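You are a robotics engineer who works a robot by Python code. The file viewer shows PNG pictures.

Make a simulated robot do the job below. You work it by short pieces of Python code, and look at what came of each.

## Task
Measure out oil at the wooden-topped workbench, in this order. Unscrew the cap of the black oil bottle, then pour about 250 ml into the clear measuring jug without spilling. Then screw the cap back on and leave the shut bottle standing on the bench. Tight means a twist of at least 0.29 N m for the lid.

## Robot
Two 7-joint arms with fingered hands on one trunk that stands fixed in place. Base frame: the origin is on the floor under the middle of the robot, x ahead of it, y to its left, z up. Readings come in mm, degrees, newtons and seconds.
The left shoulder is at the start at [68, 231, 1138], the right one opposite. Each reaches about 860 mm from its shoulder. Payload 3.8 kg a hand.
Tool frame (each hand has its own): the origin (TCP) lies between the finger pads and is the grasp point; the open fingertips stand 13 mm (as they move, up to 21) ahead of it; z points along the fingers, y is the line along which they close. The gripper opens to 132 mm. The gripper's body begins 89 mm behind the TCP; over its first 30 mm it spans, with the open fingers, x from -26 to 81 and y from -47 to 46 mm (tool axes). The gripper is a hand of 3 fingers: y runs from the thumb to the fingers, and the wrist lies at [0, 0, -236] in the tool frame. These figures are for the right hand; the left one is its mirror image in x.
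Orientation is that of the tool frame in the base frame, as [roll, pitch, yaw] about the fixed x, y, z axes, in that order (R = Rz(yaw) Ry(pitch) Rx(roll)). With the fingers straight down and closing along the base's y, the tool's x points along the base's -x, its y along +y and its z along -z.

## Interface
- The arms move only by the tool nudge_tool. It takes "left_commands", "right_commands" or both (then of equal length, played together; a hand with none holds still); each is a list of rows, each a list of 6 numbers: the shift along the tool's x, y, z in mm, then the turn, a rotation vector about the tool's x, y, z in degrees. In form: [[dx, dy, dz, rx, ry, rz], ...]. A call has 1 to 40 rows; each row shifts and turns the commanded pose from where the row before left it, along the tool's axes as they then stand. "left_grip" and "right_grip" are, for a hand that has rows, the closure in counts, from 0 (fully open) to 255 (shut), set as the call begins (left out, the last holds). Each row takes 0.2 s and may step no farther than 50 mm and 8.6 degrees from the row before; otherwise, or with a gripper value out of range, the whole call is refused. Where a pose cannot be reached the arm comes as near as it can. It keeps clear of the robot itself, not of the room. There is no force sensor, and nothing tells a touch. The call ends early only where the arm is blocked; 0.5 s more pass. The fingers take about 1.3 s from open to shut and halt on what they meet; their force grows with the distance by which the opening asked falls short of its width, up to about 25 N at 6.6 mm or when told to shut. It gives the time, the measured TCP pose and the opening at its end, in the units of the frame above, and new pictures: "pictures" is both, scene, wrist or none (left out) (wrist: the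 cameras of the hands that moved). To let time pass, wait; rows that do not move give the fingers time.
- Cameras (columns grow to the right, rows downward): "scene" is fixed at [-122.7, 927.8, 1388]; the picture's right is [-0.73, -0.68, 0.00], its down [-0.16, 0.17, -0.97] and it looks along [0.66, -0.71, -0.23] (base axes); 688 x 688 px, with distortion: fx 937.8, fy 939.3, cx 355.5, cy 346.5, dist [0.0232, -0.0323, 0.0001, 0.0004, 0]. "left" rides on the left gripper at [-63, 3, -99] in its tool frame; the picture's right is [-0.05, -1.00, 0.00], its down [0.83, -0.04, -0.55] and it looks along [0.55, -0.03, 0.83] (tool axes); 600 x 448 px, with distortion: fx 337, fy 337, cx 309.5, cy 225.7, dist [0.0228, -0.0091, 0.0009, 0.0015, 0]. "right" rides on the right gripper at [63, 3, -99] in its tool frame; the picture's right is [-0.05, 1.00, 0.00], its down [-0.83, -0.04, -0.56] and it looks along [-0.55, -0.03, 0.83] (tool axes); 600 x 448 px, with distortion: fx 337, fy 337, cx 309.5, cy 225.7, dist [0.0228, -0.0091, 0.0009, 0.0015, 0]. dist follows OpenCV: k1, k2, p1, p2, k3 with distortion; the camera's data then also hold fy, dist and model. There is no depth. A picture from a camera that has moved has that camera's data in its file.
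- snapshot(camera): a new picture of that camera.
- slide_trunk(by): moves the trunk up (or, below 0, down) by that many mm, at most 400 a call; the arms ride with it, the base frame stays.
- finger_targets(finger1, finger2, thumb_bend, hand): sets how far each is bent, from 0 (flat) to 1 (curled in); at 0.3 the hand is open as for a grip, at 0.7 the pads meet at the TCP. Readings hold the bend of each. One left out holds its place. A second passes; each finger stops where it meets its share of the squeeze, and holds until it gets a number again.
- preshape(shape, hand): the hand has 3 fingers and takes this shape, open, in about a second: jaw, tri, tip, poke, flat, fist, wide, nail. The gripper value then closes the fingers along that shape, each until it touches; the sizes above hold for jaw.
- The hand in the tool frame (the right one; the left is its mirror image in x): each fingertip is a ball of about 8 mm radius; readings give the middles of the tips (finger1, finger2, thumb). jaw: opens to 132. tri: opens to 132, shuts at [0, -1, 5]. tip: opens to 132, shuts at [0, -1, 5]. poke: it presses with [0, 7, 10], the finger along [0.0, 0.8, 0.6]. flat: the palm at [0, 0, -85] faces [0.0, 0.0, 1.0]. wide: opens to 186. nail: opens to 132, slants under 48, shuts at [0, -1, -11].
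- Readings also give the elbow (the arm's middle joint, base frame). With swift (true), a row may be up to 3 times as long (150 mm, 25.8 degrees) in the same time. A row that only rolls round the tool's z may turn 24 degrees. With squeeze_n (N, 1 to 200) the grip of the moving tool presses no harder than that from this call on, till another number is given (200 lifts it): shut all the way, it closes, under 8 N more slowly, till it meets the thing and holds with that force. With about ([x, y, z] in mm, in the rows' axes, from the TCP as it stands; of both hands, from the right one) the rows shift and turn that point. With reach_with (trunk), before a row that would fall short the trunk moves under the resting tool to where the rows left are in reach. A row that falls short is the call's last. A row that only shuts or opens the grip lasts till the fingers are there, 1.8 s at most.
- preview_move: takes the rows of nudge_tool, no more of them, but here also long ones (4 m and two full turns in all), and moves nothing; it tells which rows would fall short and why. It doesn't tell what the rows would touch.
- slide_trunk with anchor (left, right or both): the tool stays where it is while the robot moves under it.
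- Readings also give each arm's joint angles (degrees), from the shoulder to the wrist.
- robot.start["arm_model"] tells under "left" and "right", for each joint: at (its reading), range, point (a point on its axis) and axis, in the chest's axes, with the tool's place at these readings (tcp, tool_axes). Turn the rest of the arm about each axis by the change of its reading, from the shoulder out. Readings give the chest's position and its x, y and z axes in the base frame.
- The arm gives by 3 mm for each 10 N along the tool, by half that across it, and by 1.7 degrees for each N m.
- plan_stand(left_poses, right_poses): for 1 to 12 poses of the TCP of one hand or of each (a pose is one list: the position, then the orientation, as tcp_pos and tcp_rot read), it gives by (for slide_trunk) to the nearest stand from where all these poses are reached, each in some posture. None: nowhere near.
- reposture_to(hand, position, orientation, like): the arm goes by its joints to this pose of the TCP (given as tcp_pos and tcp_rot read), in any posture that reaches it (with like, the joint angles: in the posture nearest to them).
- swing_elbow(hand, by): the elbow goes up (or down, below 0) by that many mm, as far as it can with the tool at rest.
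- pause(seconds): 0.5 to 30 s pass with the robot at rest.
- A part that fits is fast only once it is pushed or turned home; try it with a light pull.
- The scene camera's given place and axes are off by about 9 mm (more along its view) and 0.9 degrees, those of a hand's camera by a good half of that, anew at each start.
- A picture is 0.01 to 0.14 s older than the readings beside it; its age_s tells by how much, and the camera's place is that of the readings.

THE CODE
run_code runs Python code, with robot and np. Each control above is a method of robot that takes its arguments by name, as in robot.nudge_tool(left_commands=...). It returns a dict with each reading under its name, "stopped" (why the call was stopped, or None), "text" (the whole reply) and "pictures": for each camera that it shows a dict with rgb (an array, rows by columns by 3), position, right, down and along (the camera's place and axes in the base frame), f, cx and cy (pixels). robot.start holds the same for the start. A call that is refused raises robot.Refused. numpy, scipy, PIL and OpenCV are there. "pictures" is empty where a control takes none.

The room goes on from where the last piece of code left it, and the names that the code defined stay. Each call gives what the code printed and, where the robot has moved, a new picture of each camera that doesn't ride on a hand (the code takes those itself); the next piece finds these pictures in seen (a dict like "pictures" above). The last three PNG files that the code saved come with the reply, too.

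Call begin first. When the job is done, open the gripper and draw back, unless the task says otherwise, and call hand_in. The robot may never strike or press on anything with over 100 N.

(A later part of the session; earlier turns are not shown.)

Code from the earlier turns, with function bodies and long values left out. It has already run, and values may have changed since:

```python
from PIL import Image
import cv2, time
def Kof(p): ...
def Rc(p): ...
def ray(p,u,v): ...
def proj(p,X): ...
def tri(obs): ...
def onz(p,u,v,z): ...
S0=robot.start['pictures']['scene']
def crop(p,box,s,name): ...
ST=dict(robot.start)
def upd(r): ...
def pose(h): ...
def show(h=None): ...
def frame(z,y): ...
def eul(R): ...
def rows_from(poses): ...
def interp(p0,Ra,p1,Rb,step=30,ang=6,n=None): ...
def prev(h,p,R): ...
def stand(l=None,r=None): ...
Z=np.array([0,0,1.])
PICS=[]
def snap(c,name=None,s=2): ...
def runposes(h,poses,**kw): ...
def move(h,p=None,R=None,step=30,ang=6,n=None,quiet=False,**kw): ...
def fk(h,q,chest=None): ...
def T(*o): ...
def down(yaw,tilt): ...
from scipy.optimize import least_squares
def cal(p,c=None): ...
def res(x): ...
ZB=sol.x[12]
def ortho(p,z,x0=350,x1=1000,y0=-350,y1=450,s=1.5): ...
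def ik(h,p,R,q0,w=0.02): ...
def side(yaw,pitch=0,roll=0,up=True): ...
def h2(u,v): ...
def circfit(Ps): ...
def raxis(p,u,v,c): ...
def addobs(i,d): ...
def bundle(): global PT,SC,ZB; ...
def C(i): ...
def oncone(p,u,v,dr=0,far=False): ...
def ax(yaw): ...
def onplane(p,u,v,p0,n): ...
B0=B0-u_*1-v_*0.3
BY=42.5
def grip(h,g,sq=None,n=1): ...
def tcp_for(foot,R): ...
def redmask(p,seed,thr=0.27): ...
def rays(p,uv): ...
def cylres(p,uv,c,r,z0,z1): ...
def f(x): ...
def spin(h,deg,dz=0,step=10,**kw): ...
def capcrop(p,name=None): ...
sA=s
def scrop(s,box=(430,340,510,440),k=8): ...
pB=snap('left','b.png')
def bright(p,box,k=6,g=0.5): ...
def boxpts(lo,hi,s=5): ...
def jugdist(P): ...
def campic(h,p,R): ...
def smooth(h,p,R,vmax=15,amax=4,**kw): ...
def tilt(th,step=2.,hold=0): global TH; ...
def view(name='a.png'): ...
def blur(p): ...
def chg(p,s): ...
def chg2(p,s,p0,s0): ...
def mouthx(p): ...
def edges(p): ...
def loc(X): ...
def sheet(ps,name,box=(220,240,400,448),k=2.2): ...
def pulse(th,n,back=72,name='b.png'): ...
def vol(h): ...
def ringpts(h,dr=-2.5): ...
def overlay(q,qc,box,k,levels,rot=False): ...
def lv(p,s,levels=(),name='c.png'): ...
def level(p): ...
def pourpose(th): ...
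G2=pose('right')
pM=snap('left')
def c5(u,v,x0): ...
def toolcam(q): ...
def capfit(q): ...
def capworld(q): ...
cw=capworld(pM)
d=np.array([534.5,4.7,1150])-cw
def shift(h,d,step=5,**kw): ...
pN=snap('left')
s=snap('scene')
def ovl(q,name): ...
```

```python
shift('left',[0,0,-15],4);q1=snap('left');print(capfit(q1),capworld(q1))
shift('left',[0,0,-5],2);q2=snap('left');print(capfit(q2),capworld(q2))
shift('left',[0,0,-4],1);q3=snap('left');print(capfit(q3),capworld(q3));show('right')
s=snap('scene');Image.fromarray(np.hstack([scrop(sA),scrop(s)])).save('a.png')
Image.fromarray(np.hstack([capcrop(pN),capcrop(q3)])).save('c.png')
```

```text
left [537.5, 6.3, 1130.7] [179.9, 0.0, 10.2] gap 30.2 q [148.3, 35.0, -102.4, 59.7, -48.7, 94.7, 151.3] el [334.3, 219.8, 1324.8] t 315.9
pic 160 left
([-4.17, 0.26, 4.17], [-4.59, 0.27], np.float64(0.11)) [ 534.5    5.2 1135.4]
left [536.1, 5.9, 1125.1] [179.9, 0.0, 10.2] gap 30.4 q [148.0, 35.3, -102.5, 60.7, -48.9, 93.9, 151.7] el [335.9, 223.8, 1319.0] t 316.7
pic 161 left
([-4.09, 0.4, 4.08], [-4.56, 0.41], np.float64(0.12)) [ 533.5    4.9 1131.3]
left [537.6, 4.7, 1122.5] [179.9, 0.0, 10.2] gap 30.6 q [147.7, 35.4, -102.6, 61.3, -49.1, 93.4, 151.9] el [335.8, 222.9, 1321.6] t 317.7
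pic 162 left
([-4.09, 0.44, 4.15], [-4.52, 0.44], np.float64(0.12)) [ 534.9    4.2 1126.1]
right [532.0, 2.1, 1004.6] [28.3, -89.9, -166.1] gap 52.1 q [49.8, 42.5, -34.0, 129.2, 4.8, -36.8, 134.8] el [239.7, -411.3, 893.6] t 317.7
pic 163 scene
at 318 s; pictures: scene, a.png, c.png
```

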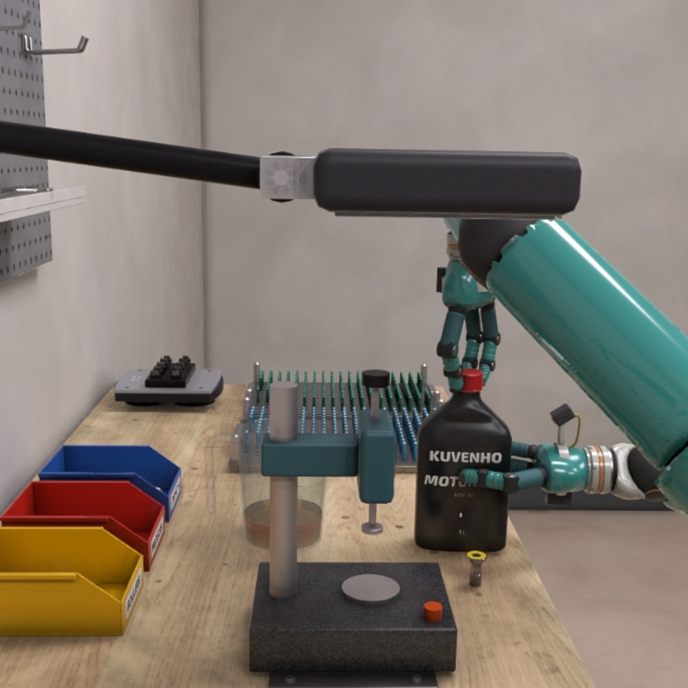

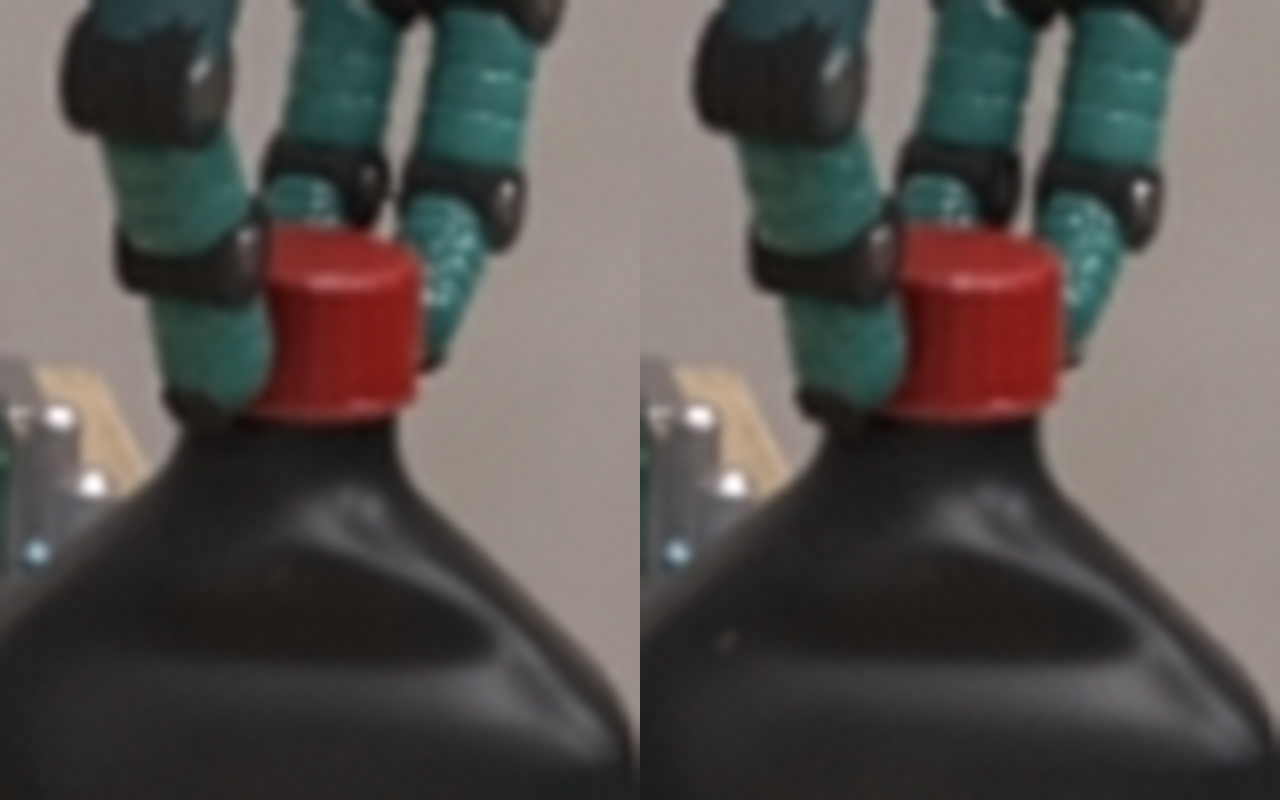

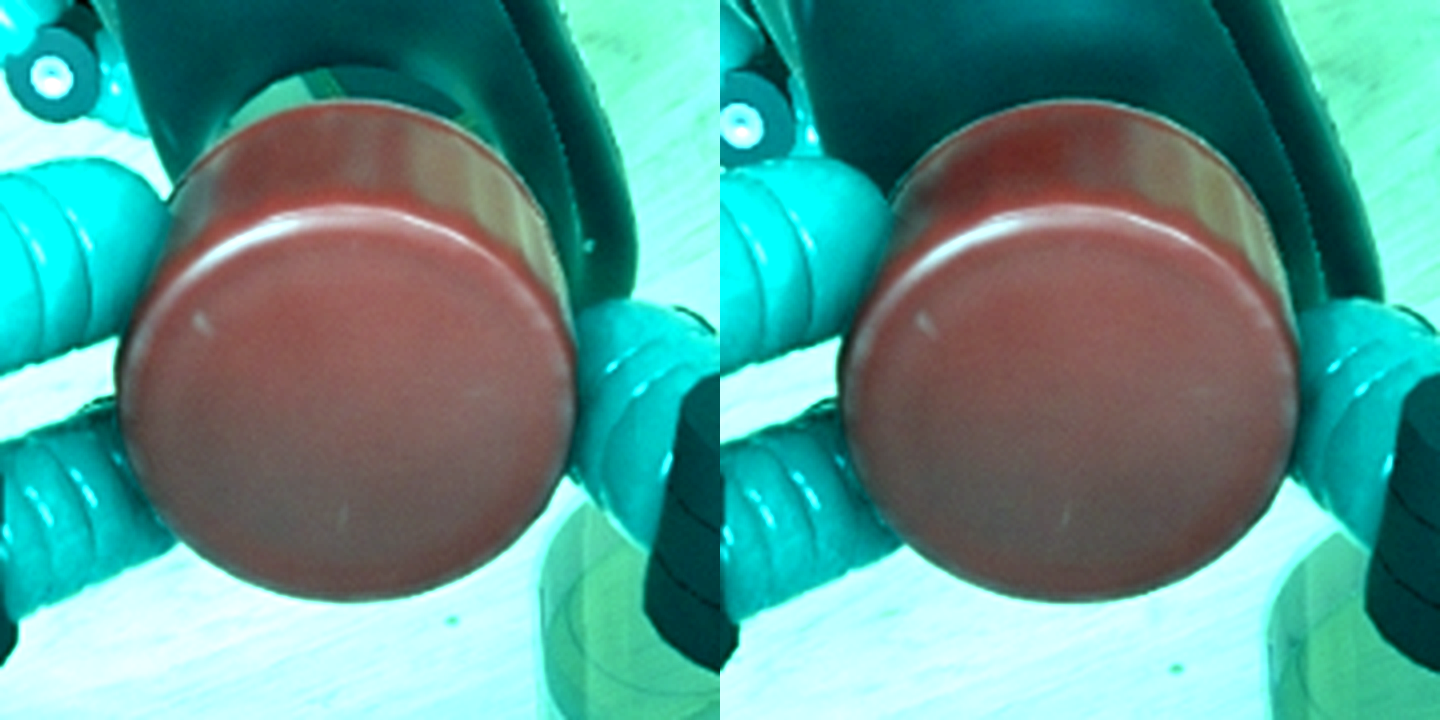

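```python
shift('left',[0,0,-1.5],.5);q0=snap('left');print(capfit(q0),capworld(q0))
AB=[-1.8,0,5]
qs=[q0]
for a in (-100,-100,-50):
    spin('left',a,dz=a/360*3.0,step=8,about=AB);q=snap('left');qs.append(q);print(capfit(q),capworld(q));show('right')
Image.fromarray(np.vstack([np.hstack([capcrop(q) for q in qs[:2]]),np.hstack([capcrop(q) for q in qs[2:]])])).save('c.png')
s=snap('scene');Image.fromarray(np.hstack([scrop(PICS[21]),scrop(s)])).save('a.png')
```

```text
left [537.5, 6.0, 1121.9] [179.8, 0.0, 10.2] gap 30.6 q [147.7, 35.5, -102.6, 61.4, -49.1, 93.3, 151.9] el [336.3, 225.2, 1321.0] t 318.7
pic 164 left
([-4.2, 0.39, 4.67], [-4.36, 0.38], np.float64(0.12)) [ 534.2    6.5 1126.1]
left [534.8, 2.0, 1120.7] [179.9, -0.1, -89.8] gap 31.0 q [141.3, 36.0, -88.1, 61.7, -60.0, 99.6, 56.8] el [354.3, 232.1, 1293.8] t 321.7
pic 165 left
([-4.27, 0.21, 5.02], [-4.26, 0.21], np.float64(0.17)) [ 535.5    7.8 1126.8]
right [532.2, 2.5, 1004.6] [47.7, -89.8, 174.7] gap 52.1 q [50.3, 42.6, -33.9, 129.5, 4.9, -37.3, 134.7] el [242.0, -409.1, 892.2] t 321.7
left [533.0, 4.2, 1119.4] [179.8, 0.2, 170.1] gap 30.9 q [135.5, 35.9, -76.8, 63.2, -68.8, 104.7, -39.9] el [365.0, 236.7, 1268.2] t 324.8
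pic 166 left
([-4.15, 0.4, 4.96], [-4.17, 0.4], np.float64(0.15)) [ 537.7    4.6 1123.8]
right [531.9, 0.6, 1005.9] [9.4, -89.7, -147.0] gap 51.8 q [50.1, 42.5, -33.9, 129.3, 4.9, -37.2, 134.8] el [241.2, -410.8, 889.4] t 324.8
left [533.3, 6.4, 1117.4] [179.9, -0.2, 120.5] gap 31.4 q [135.3, 36.1, -76.9, 63.0, -68.7, 104.7, -89.8] el [364.0, 236.1, 1270.7] t 326.6
pic 167 left
([-4.53, 0.68, 5.61], [-4.25, 0.72], np.float64(0.16)) [ 536.3    4.1 1123.4]
right [531.5, 0.6, 1005.9] [-7.9, -89.8, -129.8] gap 51.8 q [50.1, 42.7, -34.2, 129.4, 4.4, -37.2, 135.4] el [243.1, -413.0, 892.1] t 326.6
pic 168 scene
at 327 s; pictures: scene, c.png, a.png
```

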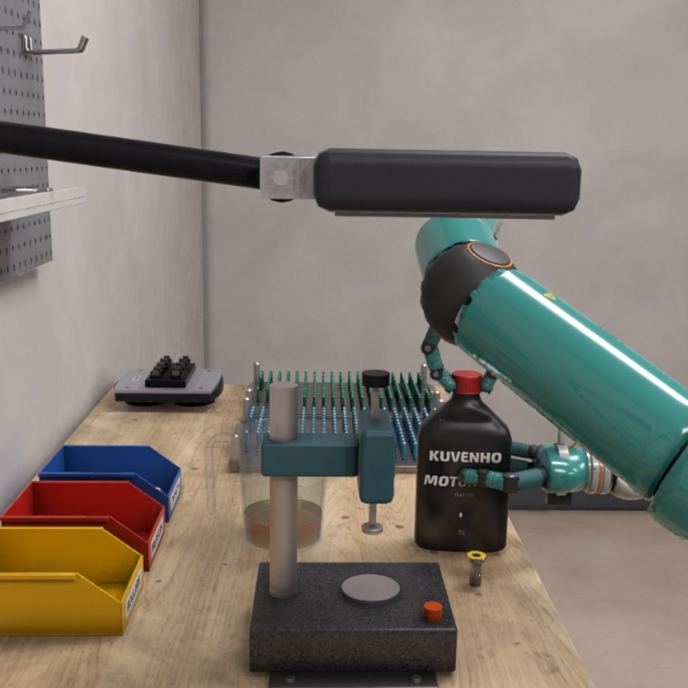

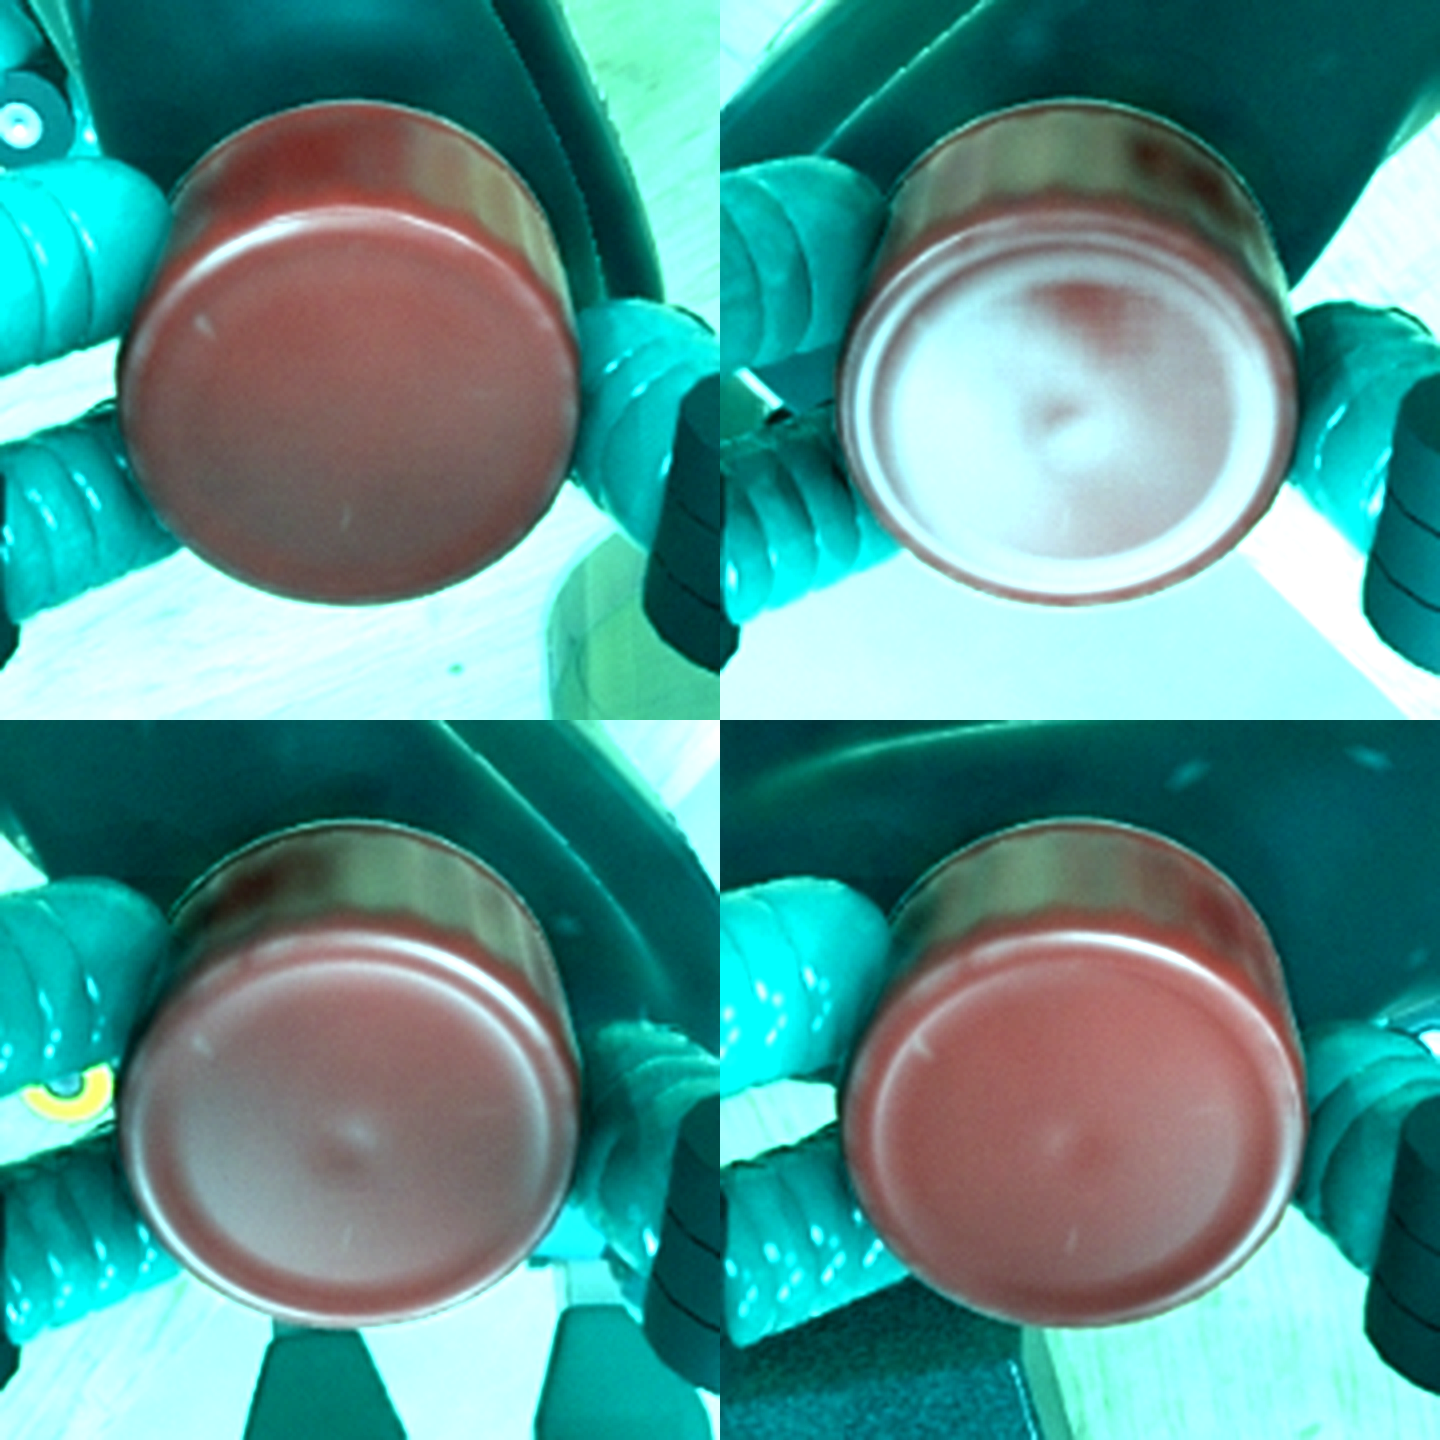

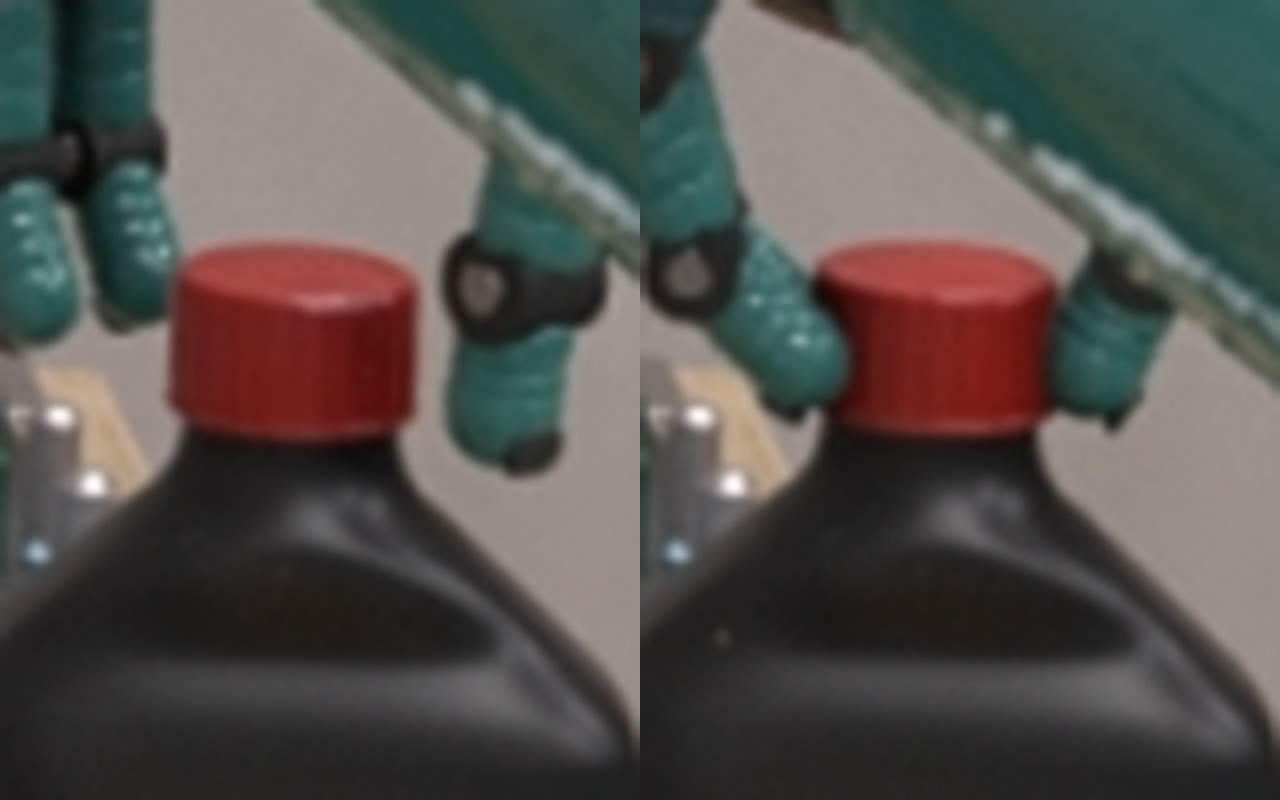

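```python
def captop(q,R=24,k=8):
    # rectified top of the cap, in the base frame's orientation
    cw=capworld(q);g=(np.arange(2*R*k)-R*k+.5)/k;X,Y=np.meshgrid(g,-g)
    uv=proj(cal(q),np.c_[cw[0]+X.ravel(),cw[1]+Y.ravel(),np.full(X.size,cw[2]-.5)]).astype(np.float32).reshape(*X.shape,2)
    im=cv2.remap(q['rgb'],uv[...,0],uv[...,1],cv2.INTER_CUBIC).astype(np.float32)[...,1]
    return np.clip(128+(cv2.GaussianBlur(im,(0,0),1.5)-cv2.GaussianBlur(im,(0,0),9))*14,0,255).astype(np.uint8)
qs=[qs[-1]]
for i in range(5):
    spin('left',-12,dz=-0.05,step=3,about=AB);q=snap('left');qs.append(q);print(ST['right_tcp_pos'],np.round((pose('right')[1]*G2[1].inv()).as_rotvec(degrees=True),2).tolist(),ST['right_fingertips'],ST['left_fingertips'])
ims=[captop(q) for q in qs]+[captop(PICS[20]),captop(PICS[22])]
Image.fromarray(np.vstack([np.hstack(ims[:4]),np.hstack(ims[4:])])).save('c.png')
Image.fromarray(q['rgb']).resize((1200,896),Image.LANCZOS).save('b.png')
```

```text
left [535.1, 8.2, 1118.4] [-180.0, 0.0, 108.9] gap 31.4 q [134.7, 35.9, -75.6, 62.8, -69.8, 105.4, -101.3] el [368.8, 238.4, 1267.8] t 327.7
pic 169 left
[531.7, 0.4, 1005.9] [0.04, 0.03, -0.6] [[12.5, 33.2, 4.5], [-11.8, 33.2, 4.8], [-0.1, -34.5, 4.2]] [[-11.3, 23.0, 4.8], [12.3, 19.1, 3.5], [-0.1, -25.1, 3.1]]
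left [534.3, 8.1, 1117.4] [180.0, -0.1, 97.3] gap 31.4 q [134.1, 35.6, -74.3, 62.6, -70.8, 106.0, -112.8] el [368.4, 238.0, 1263.6] t 329.0
pic 170 left
[532.0, 0.1, 1005.9] [0.07, 0.06, -1.2] [[12.5, 33.2, 4.5], [-11.4, 33.4, 4.3], [-0.1, -34.5, 4.2]] [[-11.3, 23.0, 4.8], [12.3, 19.1, 3.5], [-0.1, -25.1, 3.1]]
left [536.4, 7.4, 1117.8] [-179.8, -0.3, 85.6] gap 31.1 q [134.0, 35.6, -76.2, 62.5, -69.6, 104.7, -125.2] el [367.9, 238.6, 1269.6] t 330.3
pic 171 left
[533.0, 0.3, 1005.4] [0.1, 0.13, -1.4] [[11.2, 31.7, 4.4], [-11.9, 32.3, 3.5], [-0.8, -35.4, 4.2]] [[-11.3, 23.0, 4.8], [12.7, 16.9, 4.8], [-0.1, -25.1, 3.1]]
left [537.0, 8.3, 1117.8] [-179.9, -0.1, 73.1] gap 30.4 q [133.3, 35.6, -74.9, 62.4, -70.7, 105.4, -137.5] el [367.4, 237.6, 1266.3] t 331.6
pic 172 left
[532.3, -1.3, 1004.9] [0.31, 0.13, -1.2] [[11.6, 33.4, 4.2], [-11.9, 32.3, 3.5], [-0.8, -35.4, 4.2]] [[-12.5, 23.8, 5.3], [11.8, 14.6, 3.9], [-0.1, -25.1, 3.1]]
left [537.8, 7.2, 1117.2] [179.6, -0.1, 61.5] gap 29.2 q [132.6, 35.6, -73.6, 62.7, -71.9, 105.7, -148.9] el [370.3, 236.7, 1263.6] t 332.7
pic 173 left
[530.1, -0.5, 1006.7] [0.5, 0.08, -0.8] [[11.6, 33.4, 4.2], [-11.9, 32.3, 3.5], [-0.8, -35.4, 4.2]] [[-12.5, 23.8, 5.3], [11.9, 11.3, 3.7], [0.7, -23.4, 3.2]]
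at 333 s; pictures: scene, c.png, b.png
```

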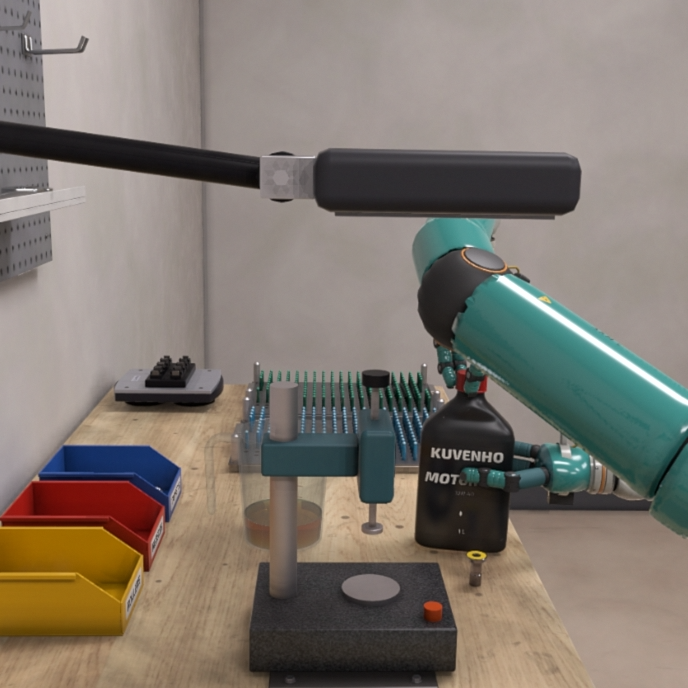

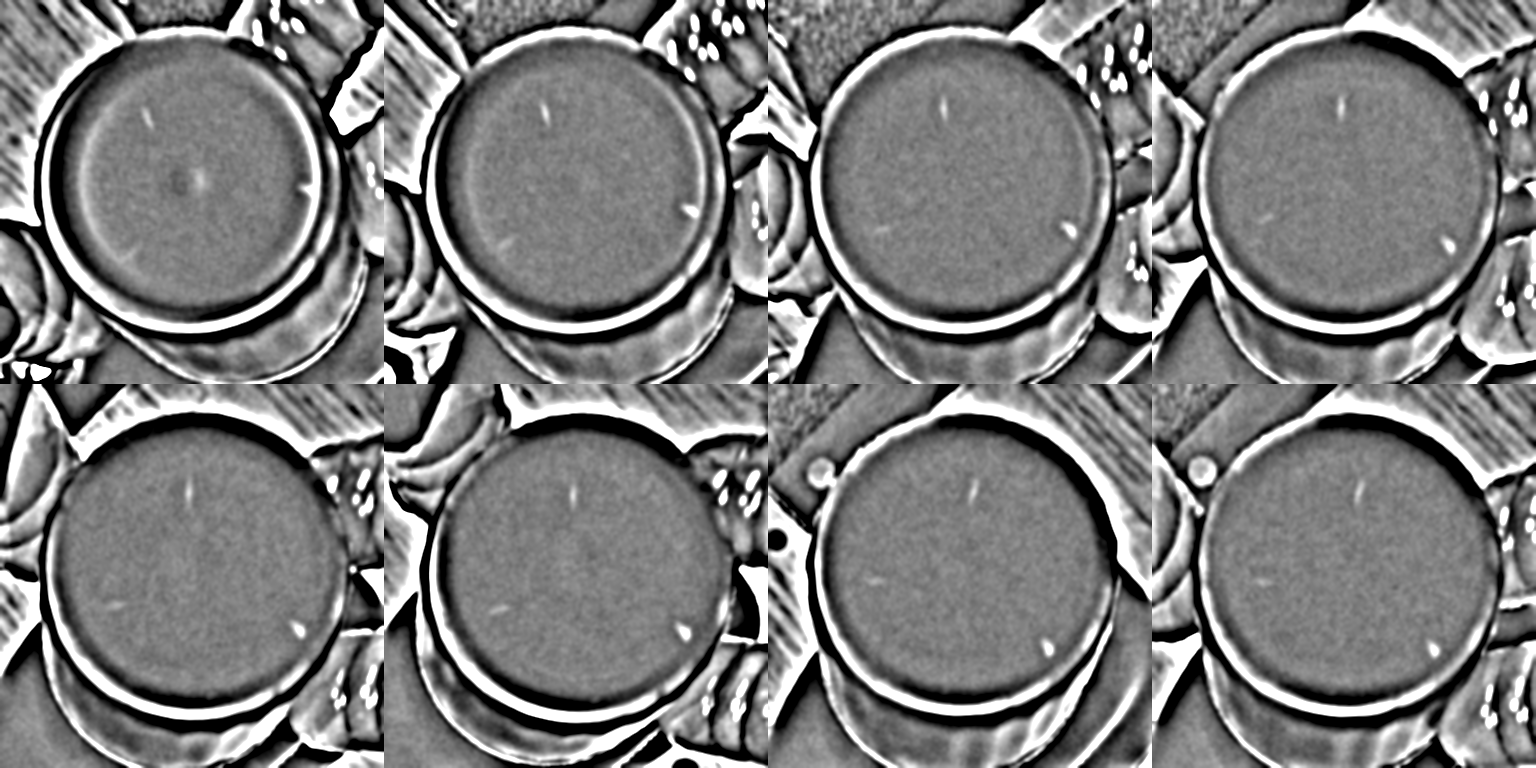

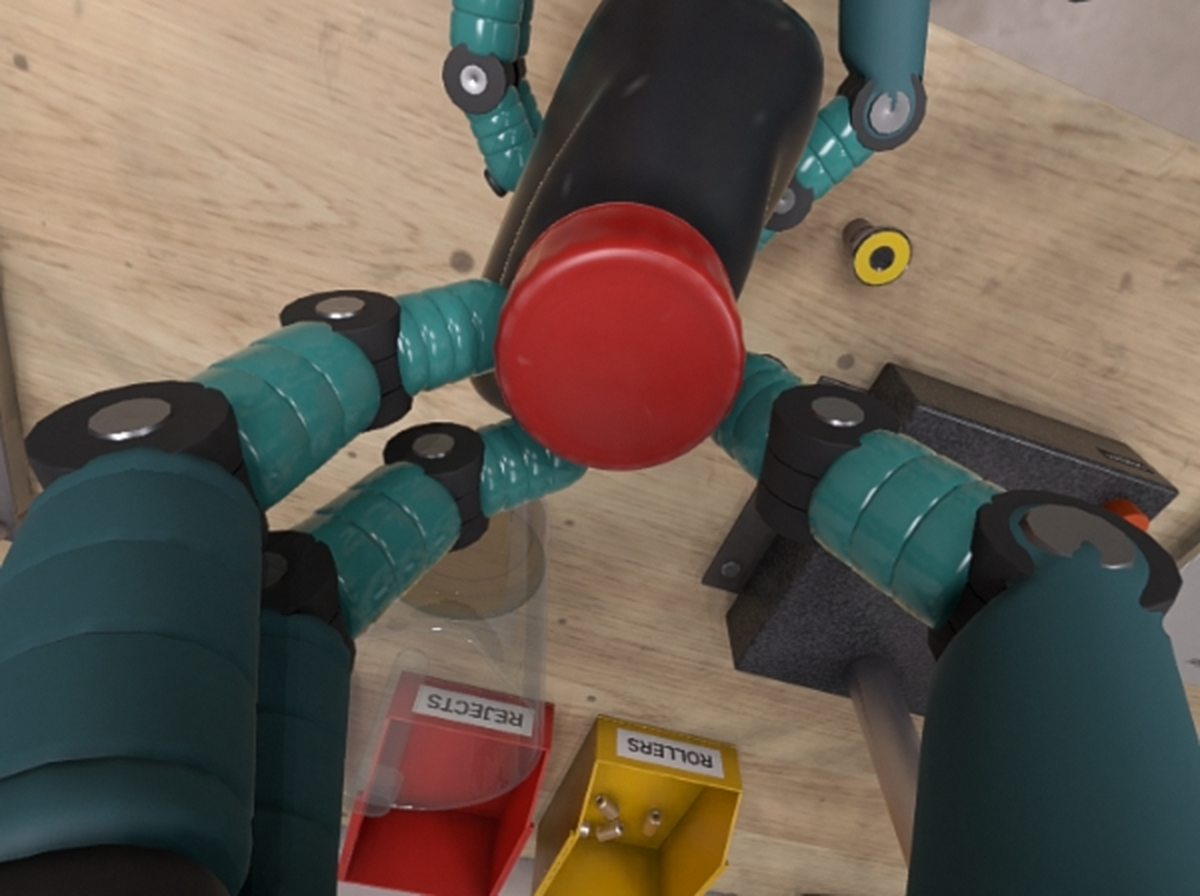

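```python
grip('left',255,6,2);grip('left',110,200,2);show()
q=snap('left','b.png');s=snap('scene');print(capworld(q))
Image.fromarray(np.hstack([scrop(PICS[21],(400,350,580,570),4),scrop(s,(400,350,580,570),4)])).save('a.png')
```

```text
left gap 29.7 [0.6, 0.65, 0.6] [[-12.5, 23.8, 5.3], [12.1, 16.0, 4.0], [1.0, -25.0, 4.2]]
left gap 75.3 [0.48, 0.47, 0.47] [[-12.2, 45.0, 4.5], [12.0, 46.2, 5.4], [-0.4, -47.1, 3.8]]
left [536.6, 5.7, 1118.0] [179.9, -0.2, 60.4] gap 75.3 q [132.6, 35.3, -73.5, 62.8, -71.8, 105.7, -149.7] el [369.8, 237.2, 1261.9] t 335.0
right [532.6, 0.7, 1004.0] [4.9, -89.7, -142.4] gap 51.5 q [49.3, 42.6, -34.5, 128.8, 4.1, -36.2, 135.4] el [237.7, -411.2, 896.8] t 335.0
pic 174 left
pic 175 scene
[ 535.4    4.1 1124.4]
at 335 s; pictures: scene, b.png, a.png
```

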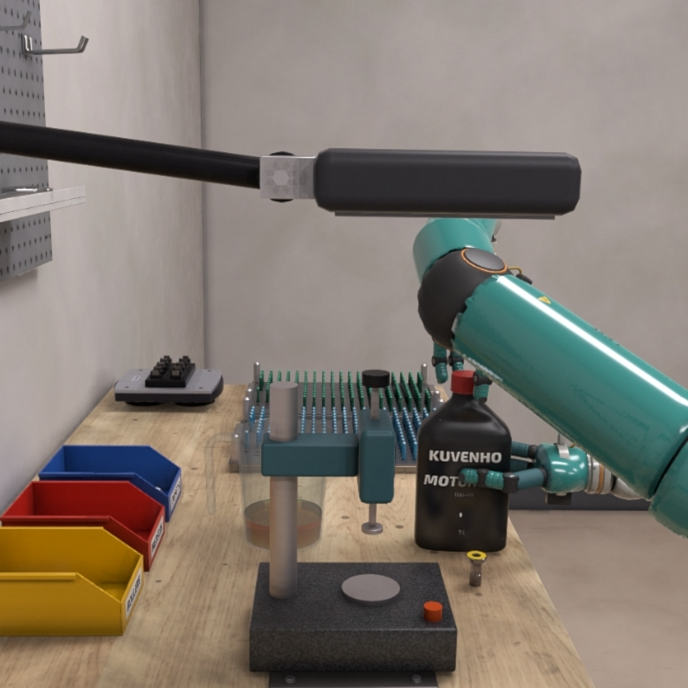

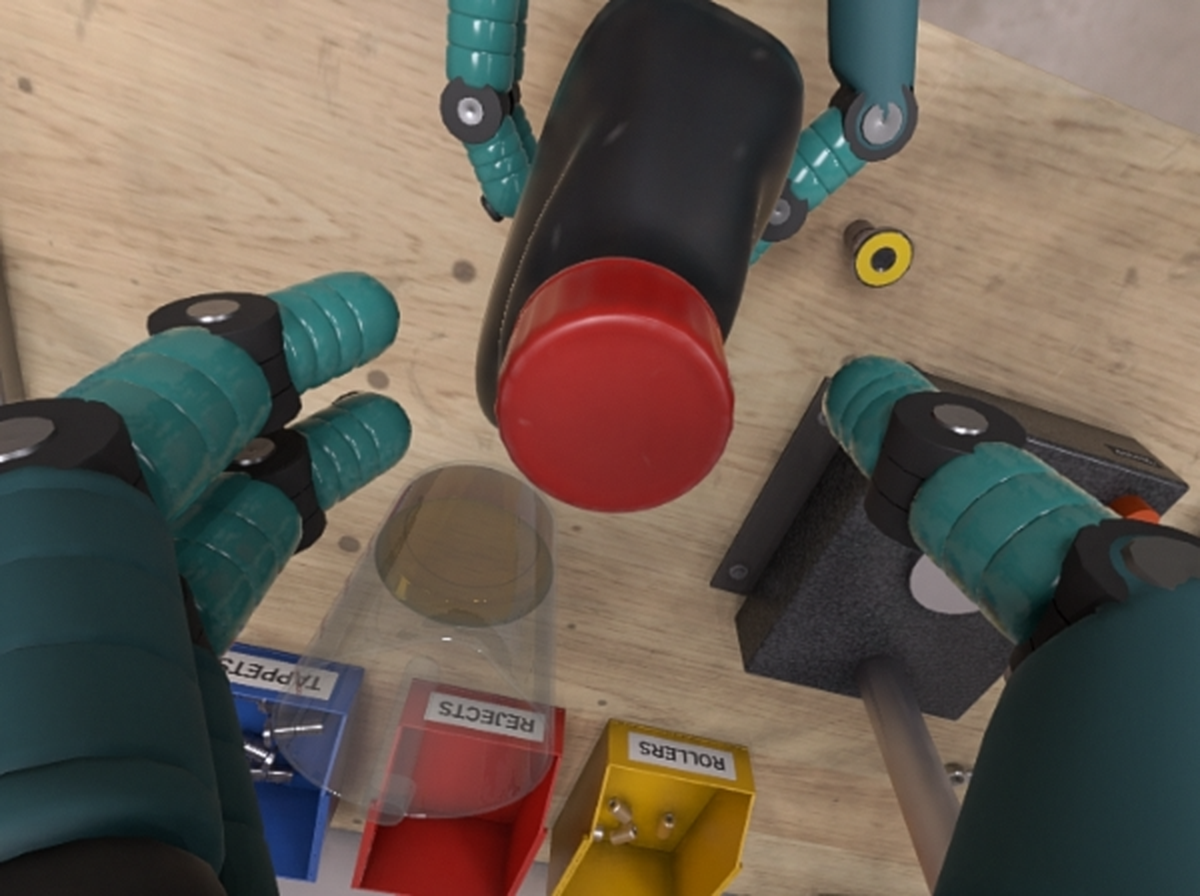

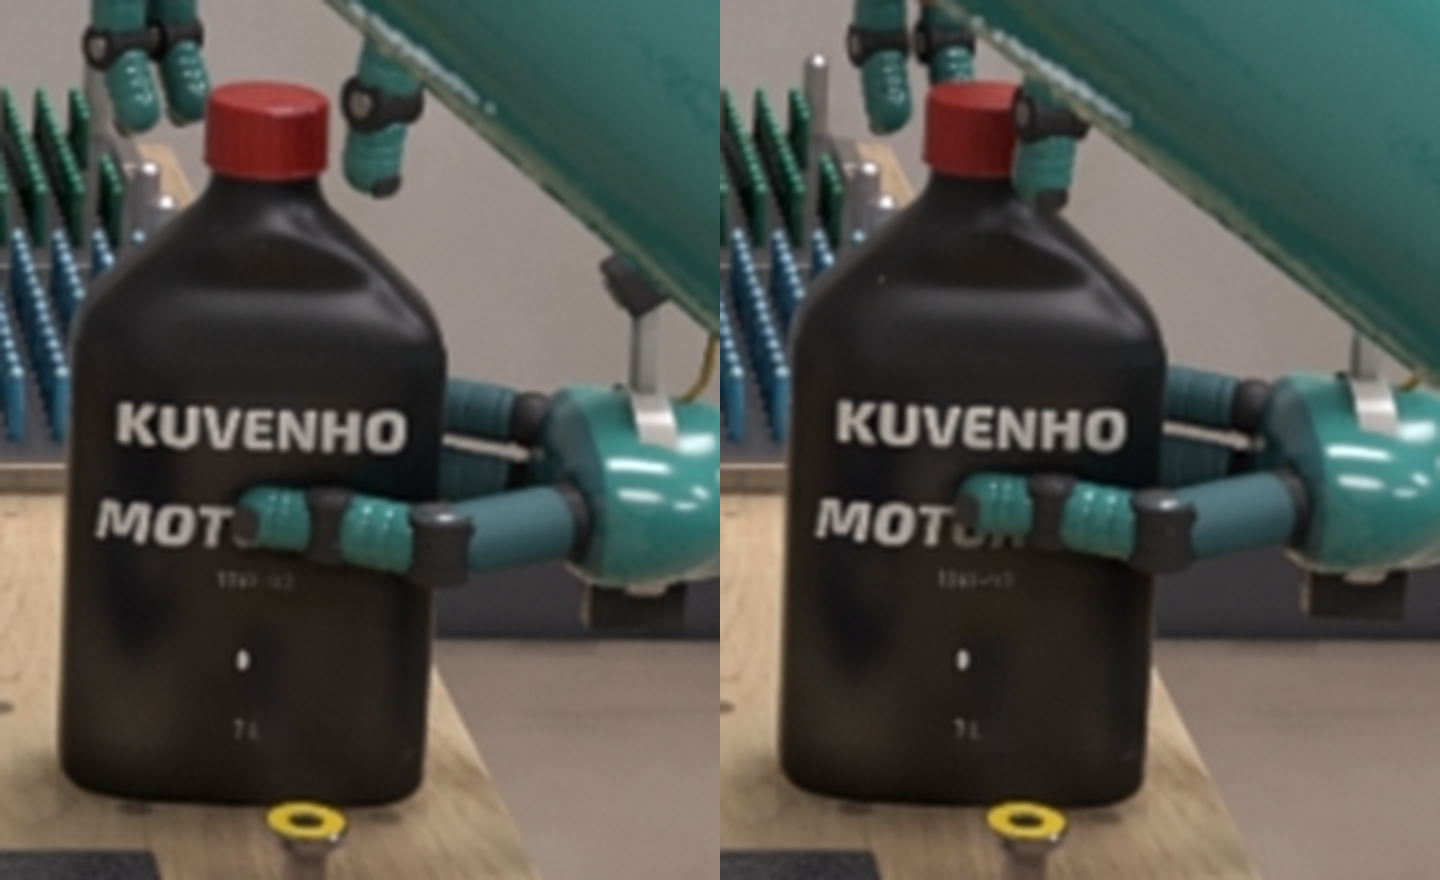

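```python
qa=q
move('left',[536.0,5.3,1117.5],down(-50,0),ang=8)
qb=snap('left');print(capworld(qb),capfit(qb))
grip('left',255,6,1);grip('left',255,200,3);y0=ST['left_tcp_rot'][2];Rr0=pose('right');qs=[snap('left')]
for i in range(1,6):
    upd(robot.nudge_tool(left_commands=[[0,0,0,0,0,1.5]]*2+[[0]*6]));q=snap('left');qs.append(q)
    print('cmd',3*i,'lag %.2f'%(ST['left_tcp_rot'][2]-(y0-3*i)),ST['left_tcp_pos'],'right',np.round((pose('right')[1]*Rr0[1].inv()).as_rotvec(degrees=True),2).tolist(),pose('right')[0]-Rr0[0],ST['left_fingertips'])
ims=[captop(q) for q in [qa]+qs+[PICS[20]]]
Image.fromarray(np.vstack([np.hstack(ims[:4]),np.hstack(ims[4:])])).save('c.png')
```

```text
left err [-0.5  0.6 -1.3] [-0.2 -0.1  0.1]
left [535.5, 5.9, 1116.2] [-179.9, 0.2, 130.1] gap 75.3 q [136.7, 36.3, -80.8, 63.0, -65.9, 102.2, -81.1] el [364.5, 241.2, 1277.2] t 337.3
pic 176 left
[ 536.7    3.2 1122.4] ([-2.43, 1.18, 7.78], [-0.76, 1.14], np.float64(0.17))
left gap 32.5 [0.61, 0.61, 0.59] [[-12.3, 23.0, 5.6], [11.4, 21.5, 5.2], [-0.3, -26.8, 4.0]]
left gap 31.9 [0.62, 0.62, 0.59] [[-12.4, 21.7, 4.9], [11.5, 21.2, 5.3], [0.3, -25.9, 4.0]]
pic 177 left
pic 178 left
cmd 3 lag 0.30 [536.9, 6.0, 1116.0] right [-0.04, -0.01, -0.2] [ 0.1 -0.1  0.2] [[-12.4, 21.7, 4.9], [11.5, 21.2, 5.3], [0.3, -25.9, 4.0]]
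pic 179 left
cmd 6 lag 0.50 [536.8, 5.7, 1116.0] right [-0.09, -0.02, -0.5] [ 0.2 -0.4  0.1] [[-11.7, 23.6, 5.4], [11.5, 21.2, 5.3], [0.3, -25.9, 4.0]]
pic 180 left
cmd 9 lag 0.60 [537.5, 6.1, 1115.1] right [0.03, 0.01, -0.6] [-1.6  1.   2. ] [[-11.7, 23.6, 5.4], [12.2, 20.2, 5.5], [0.3, -25.9, 4.0]]
pic 181 left
cmd 12 lag 0.90 [536.3, 6.5, 1115.8] right [0.03, 0.01, -0.6] [-1.8  0.8  1.8] [[-11.7, 23.6, 5.4], [12.2, 20.2, 5.5], [0.3, -25.9, 4.0]]
pic 182 left
cmd 15 lag 1.00 [536.5, 6.4, 1116.0] right [0.11, 0.13, -0.9] [-1.8  0.6  1.9] [[-11.7, 23.6, 5.4], [13.1, 19.3, 3.3], [0.3, -25.9, 4.0]]
at 346 s; pictures: scene, c.png
```

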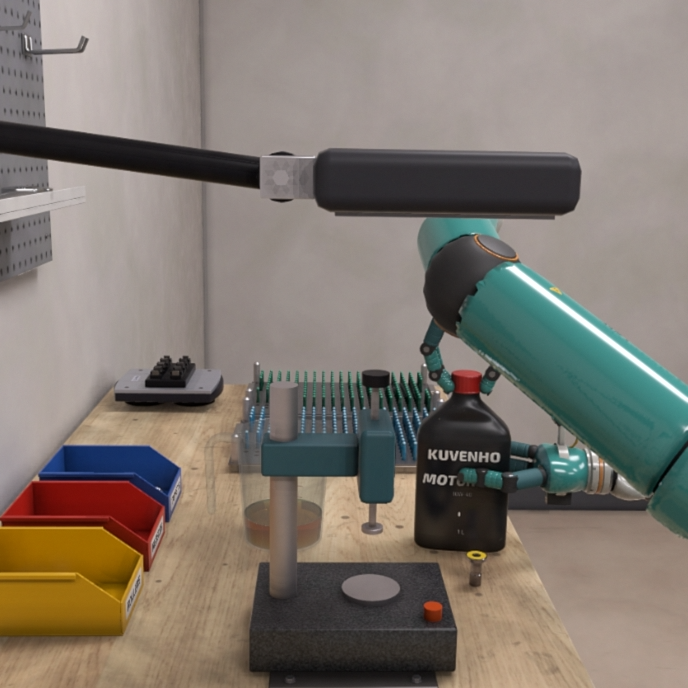

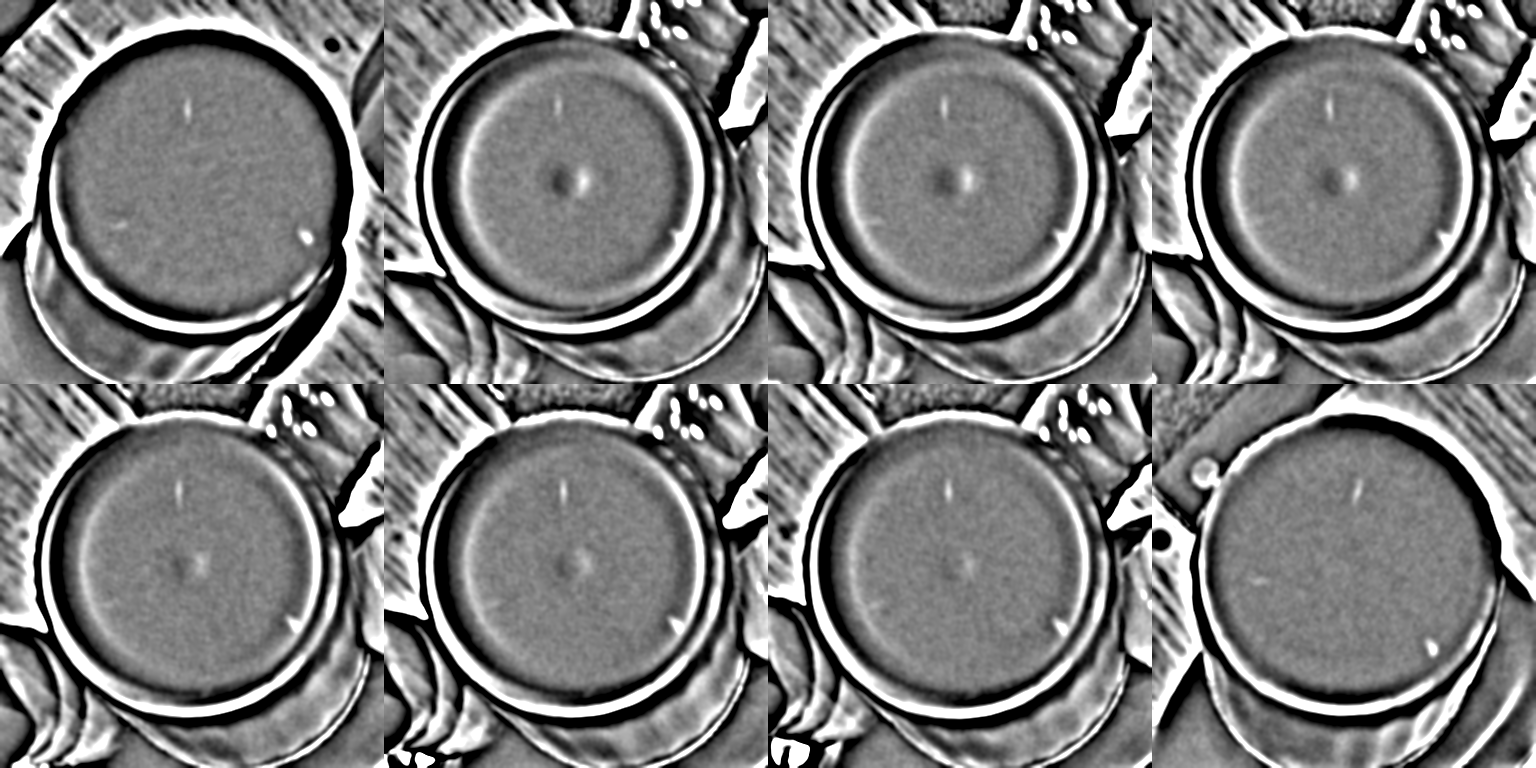

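```python
ya=ST['left_tcp_rot'][2]
grip('left',255,6,2);grip('left',90,200,2);print('spring back',ST['left_tcp_rot'][2]-ya);show()
shift('left',[0,0,75],12)
move('left',[400,110,1260],down(0,0),step=25)
grip('left',0,200,1)
pr,Rr=pose('right');BinR=Rr.inv().apply(np.array([535.8,4.8,ZB])-pr);print(BinR)
Rn=side(BY)
smooth('right',pr+Z*28,Rn,8)
smooth('right',tcp_for([700,-35,ZB+28],Rn),Rn,18)
smooth('right',tcp_for(B0+Z*28,Rn),Rn,14)
smooth('right',tcp_for(B0+Z*0.5,Rn),Rn,5)
s=snap('scene');Image.fromarray(np.hstack([scrop(S0,(280,320,420,510),4),scrop(s,(280,320,420,510),4)])).save('a.png')
```

```text
left gap 31.5 [0.6, 0.63, 0.59] [[-12.1, 23.7, 5.7], [12.4, 19.6, 5.0], [-0.1, -26.8, 4.3]]
left gap 83.4 [0.44, 0.45, 0.45] [[-12.0, 51.2, 4.6], [12.0, 49.1, 6.1], [0.1, -51.9, 4.7]]
spring back -1.0
left [536.6, 6.4, 1115.5] [179.8, 0.2, 115.1] gap 83.4 q [137.6, 36.5, -81.2, 63.0, -65.5, 102.3, -96.1] el [363.2, 238.9, 1275.5] t 348.5
right [532.5, 1.3, 1005.0] [5.2, -89.9, -142.7] gap 52.1 q [50.6, 43.0, -34.1, 129.6, 4.8, -37.4, 135.4] el [243.6, -410.4, 890.8] t 348.5
left [535.6, 6.2, 1189.7] [179.9, 0.2, 115.1] gap 83.5 q [144.2, 31.1, -79.8, 46.4, -65.2, 111.9, -103.4] el [345.2, 201.2, 1304.8] t 350.3
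left err [ 1.8 -0.8  1.3] [0.1 0.2 0.2]
left [401.8, 109.2, 1261.3] [179.9, -0.2, -179.8] gap 83.5 q [159.9, 58.8, -89.0, 82.5, -44.8, 111.2, -26.1] el [260.0, 343.4, 1370.5] t 353.0
left gap 129.8 [0.3, 0.3, 0.31] [[-12.4, 74.4, 4.8], [12.4, 72.9, 5.4], [0.2, -74.8, 4.2]]
[-103.8   -0.8    4.2]
right err [0.  0.1 0.2] [ 0.1 -0.1  0. ]
right [532.7, 1.4, 1033.1] [11.0, -89.9, -148.5] gap 52.1 q [53.8, 43.9, -32.9, 131.1, 8.6, -40.9, 135.3] el [257.3, -411.2, 906.8] t 355.6
right err [-0.4  0.5 -1.4] [-0.2  0.3  0.1]
right [697.1, -37.9, 1031.5] [-169.3, -89.6, 31.9] gap 52.1 q [72.4, 51.0, -43.2, 96.2, 26.0, -13.9, 132.0] el [320.2, -412.9, 995.8] t 358.9
right err [-1.  -1.7  0.2] [ 0.2 -0.1  0.1]
right [775.9, -20.0, 1033.1] [-31.7, -89.8, -105.7] gap 52.1 q [87.7, 45.4, -58.2, 71.8, 34.4, -0.4, 131.0] el [364.3, -360.3, 1039.8] t 361.2
right err [0.1 0.6 0.6] [0.  0.  0.1]
right [777.0, -17.7, 1006.0] [-14.9, -90.0, -122.5] gap 52.1 q [85.0, 43.0, -56.9, 69.5, 33.2, 1.5, 129.0] el [361.3, -351.1, 1022.4] t 363.4
pic 183 scene
at 363 s; pictures: scene, a.png
```

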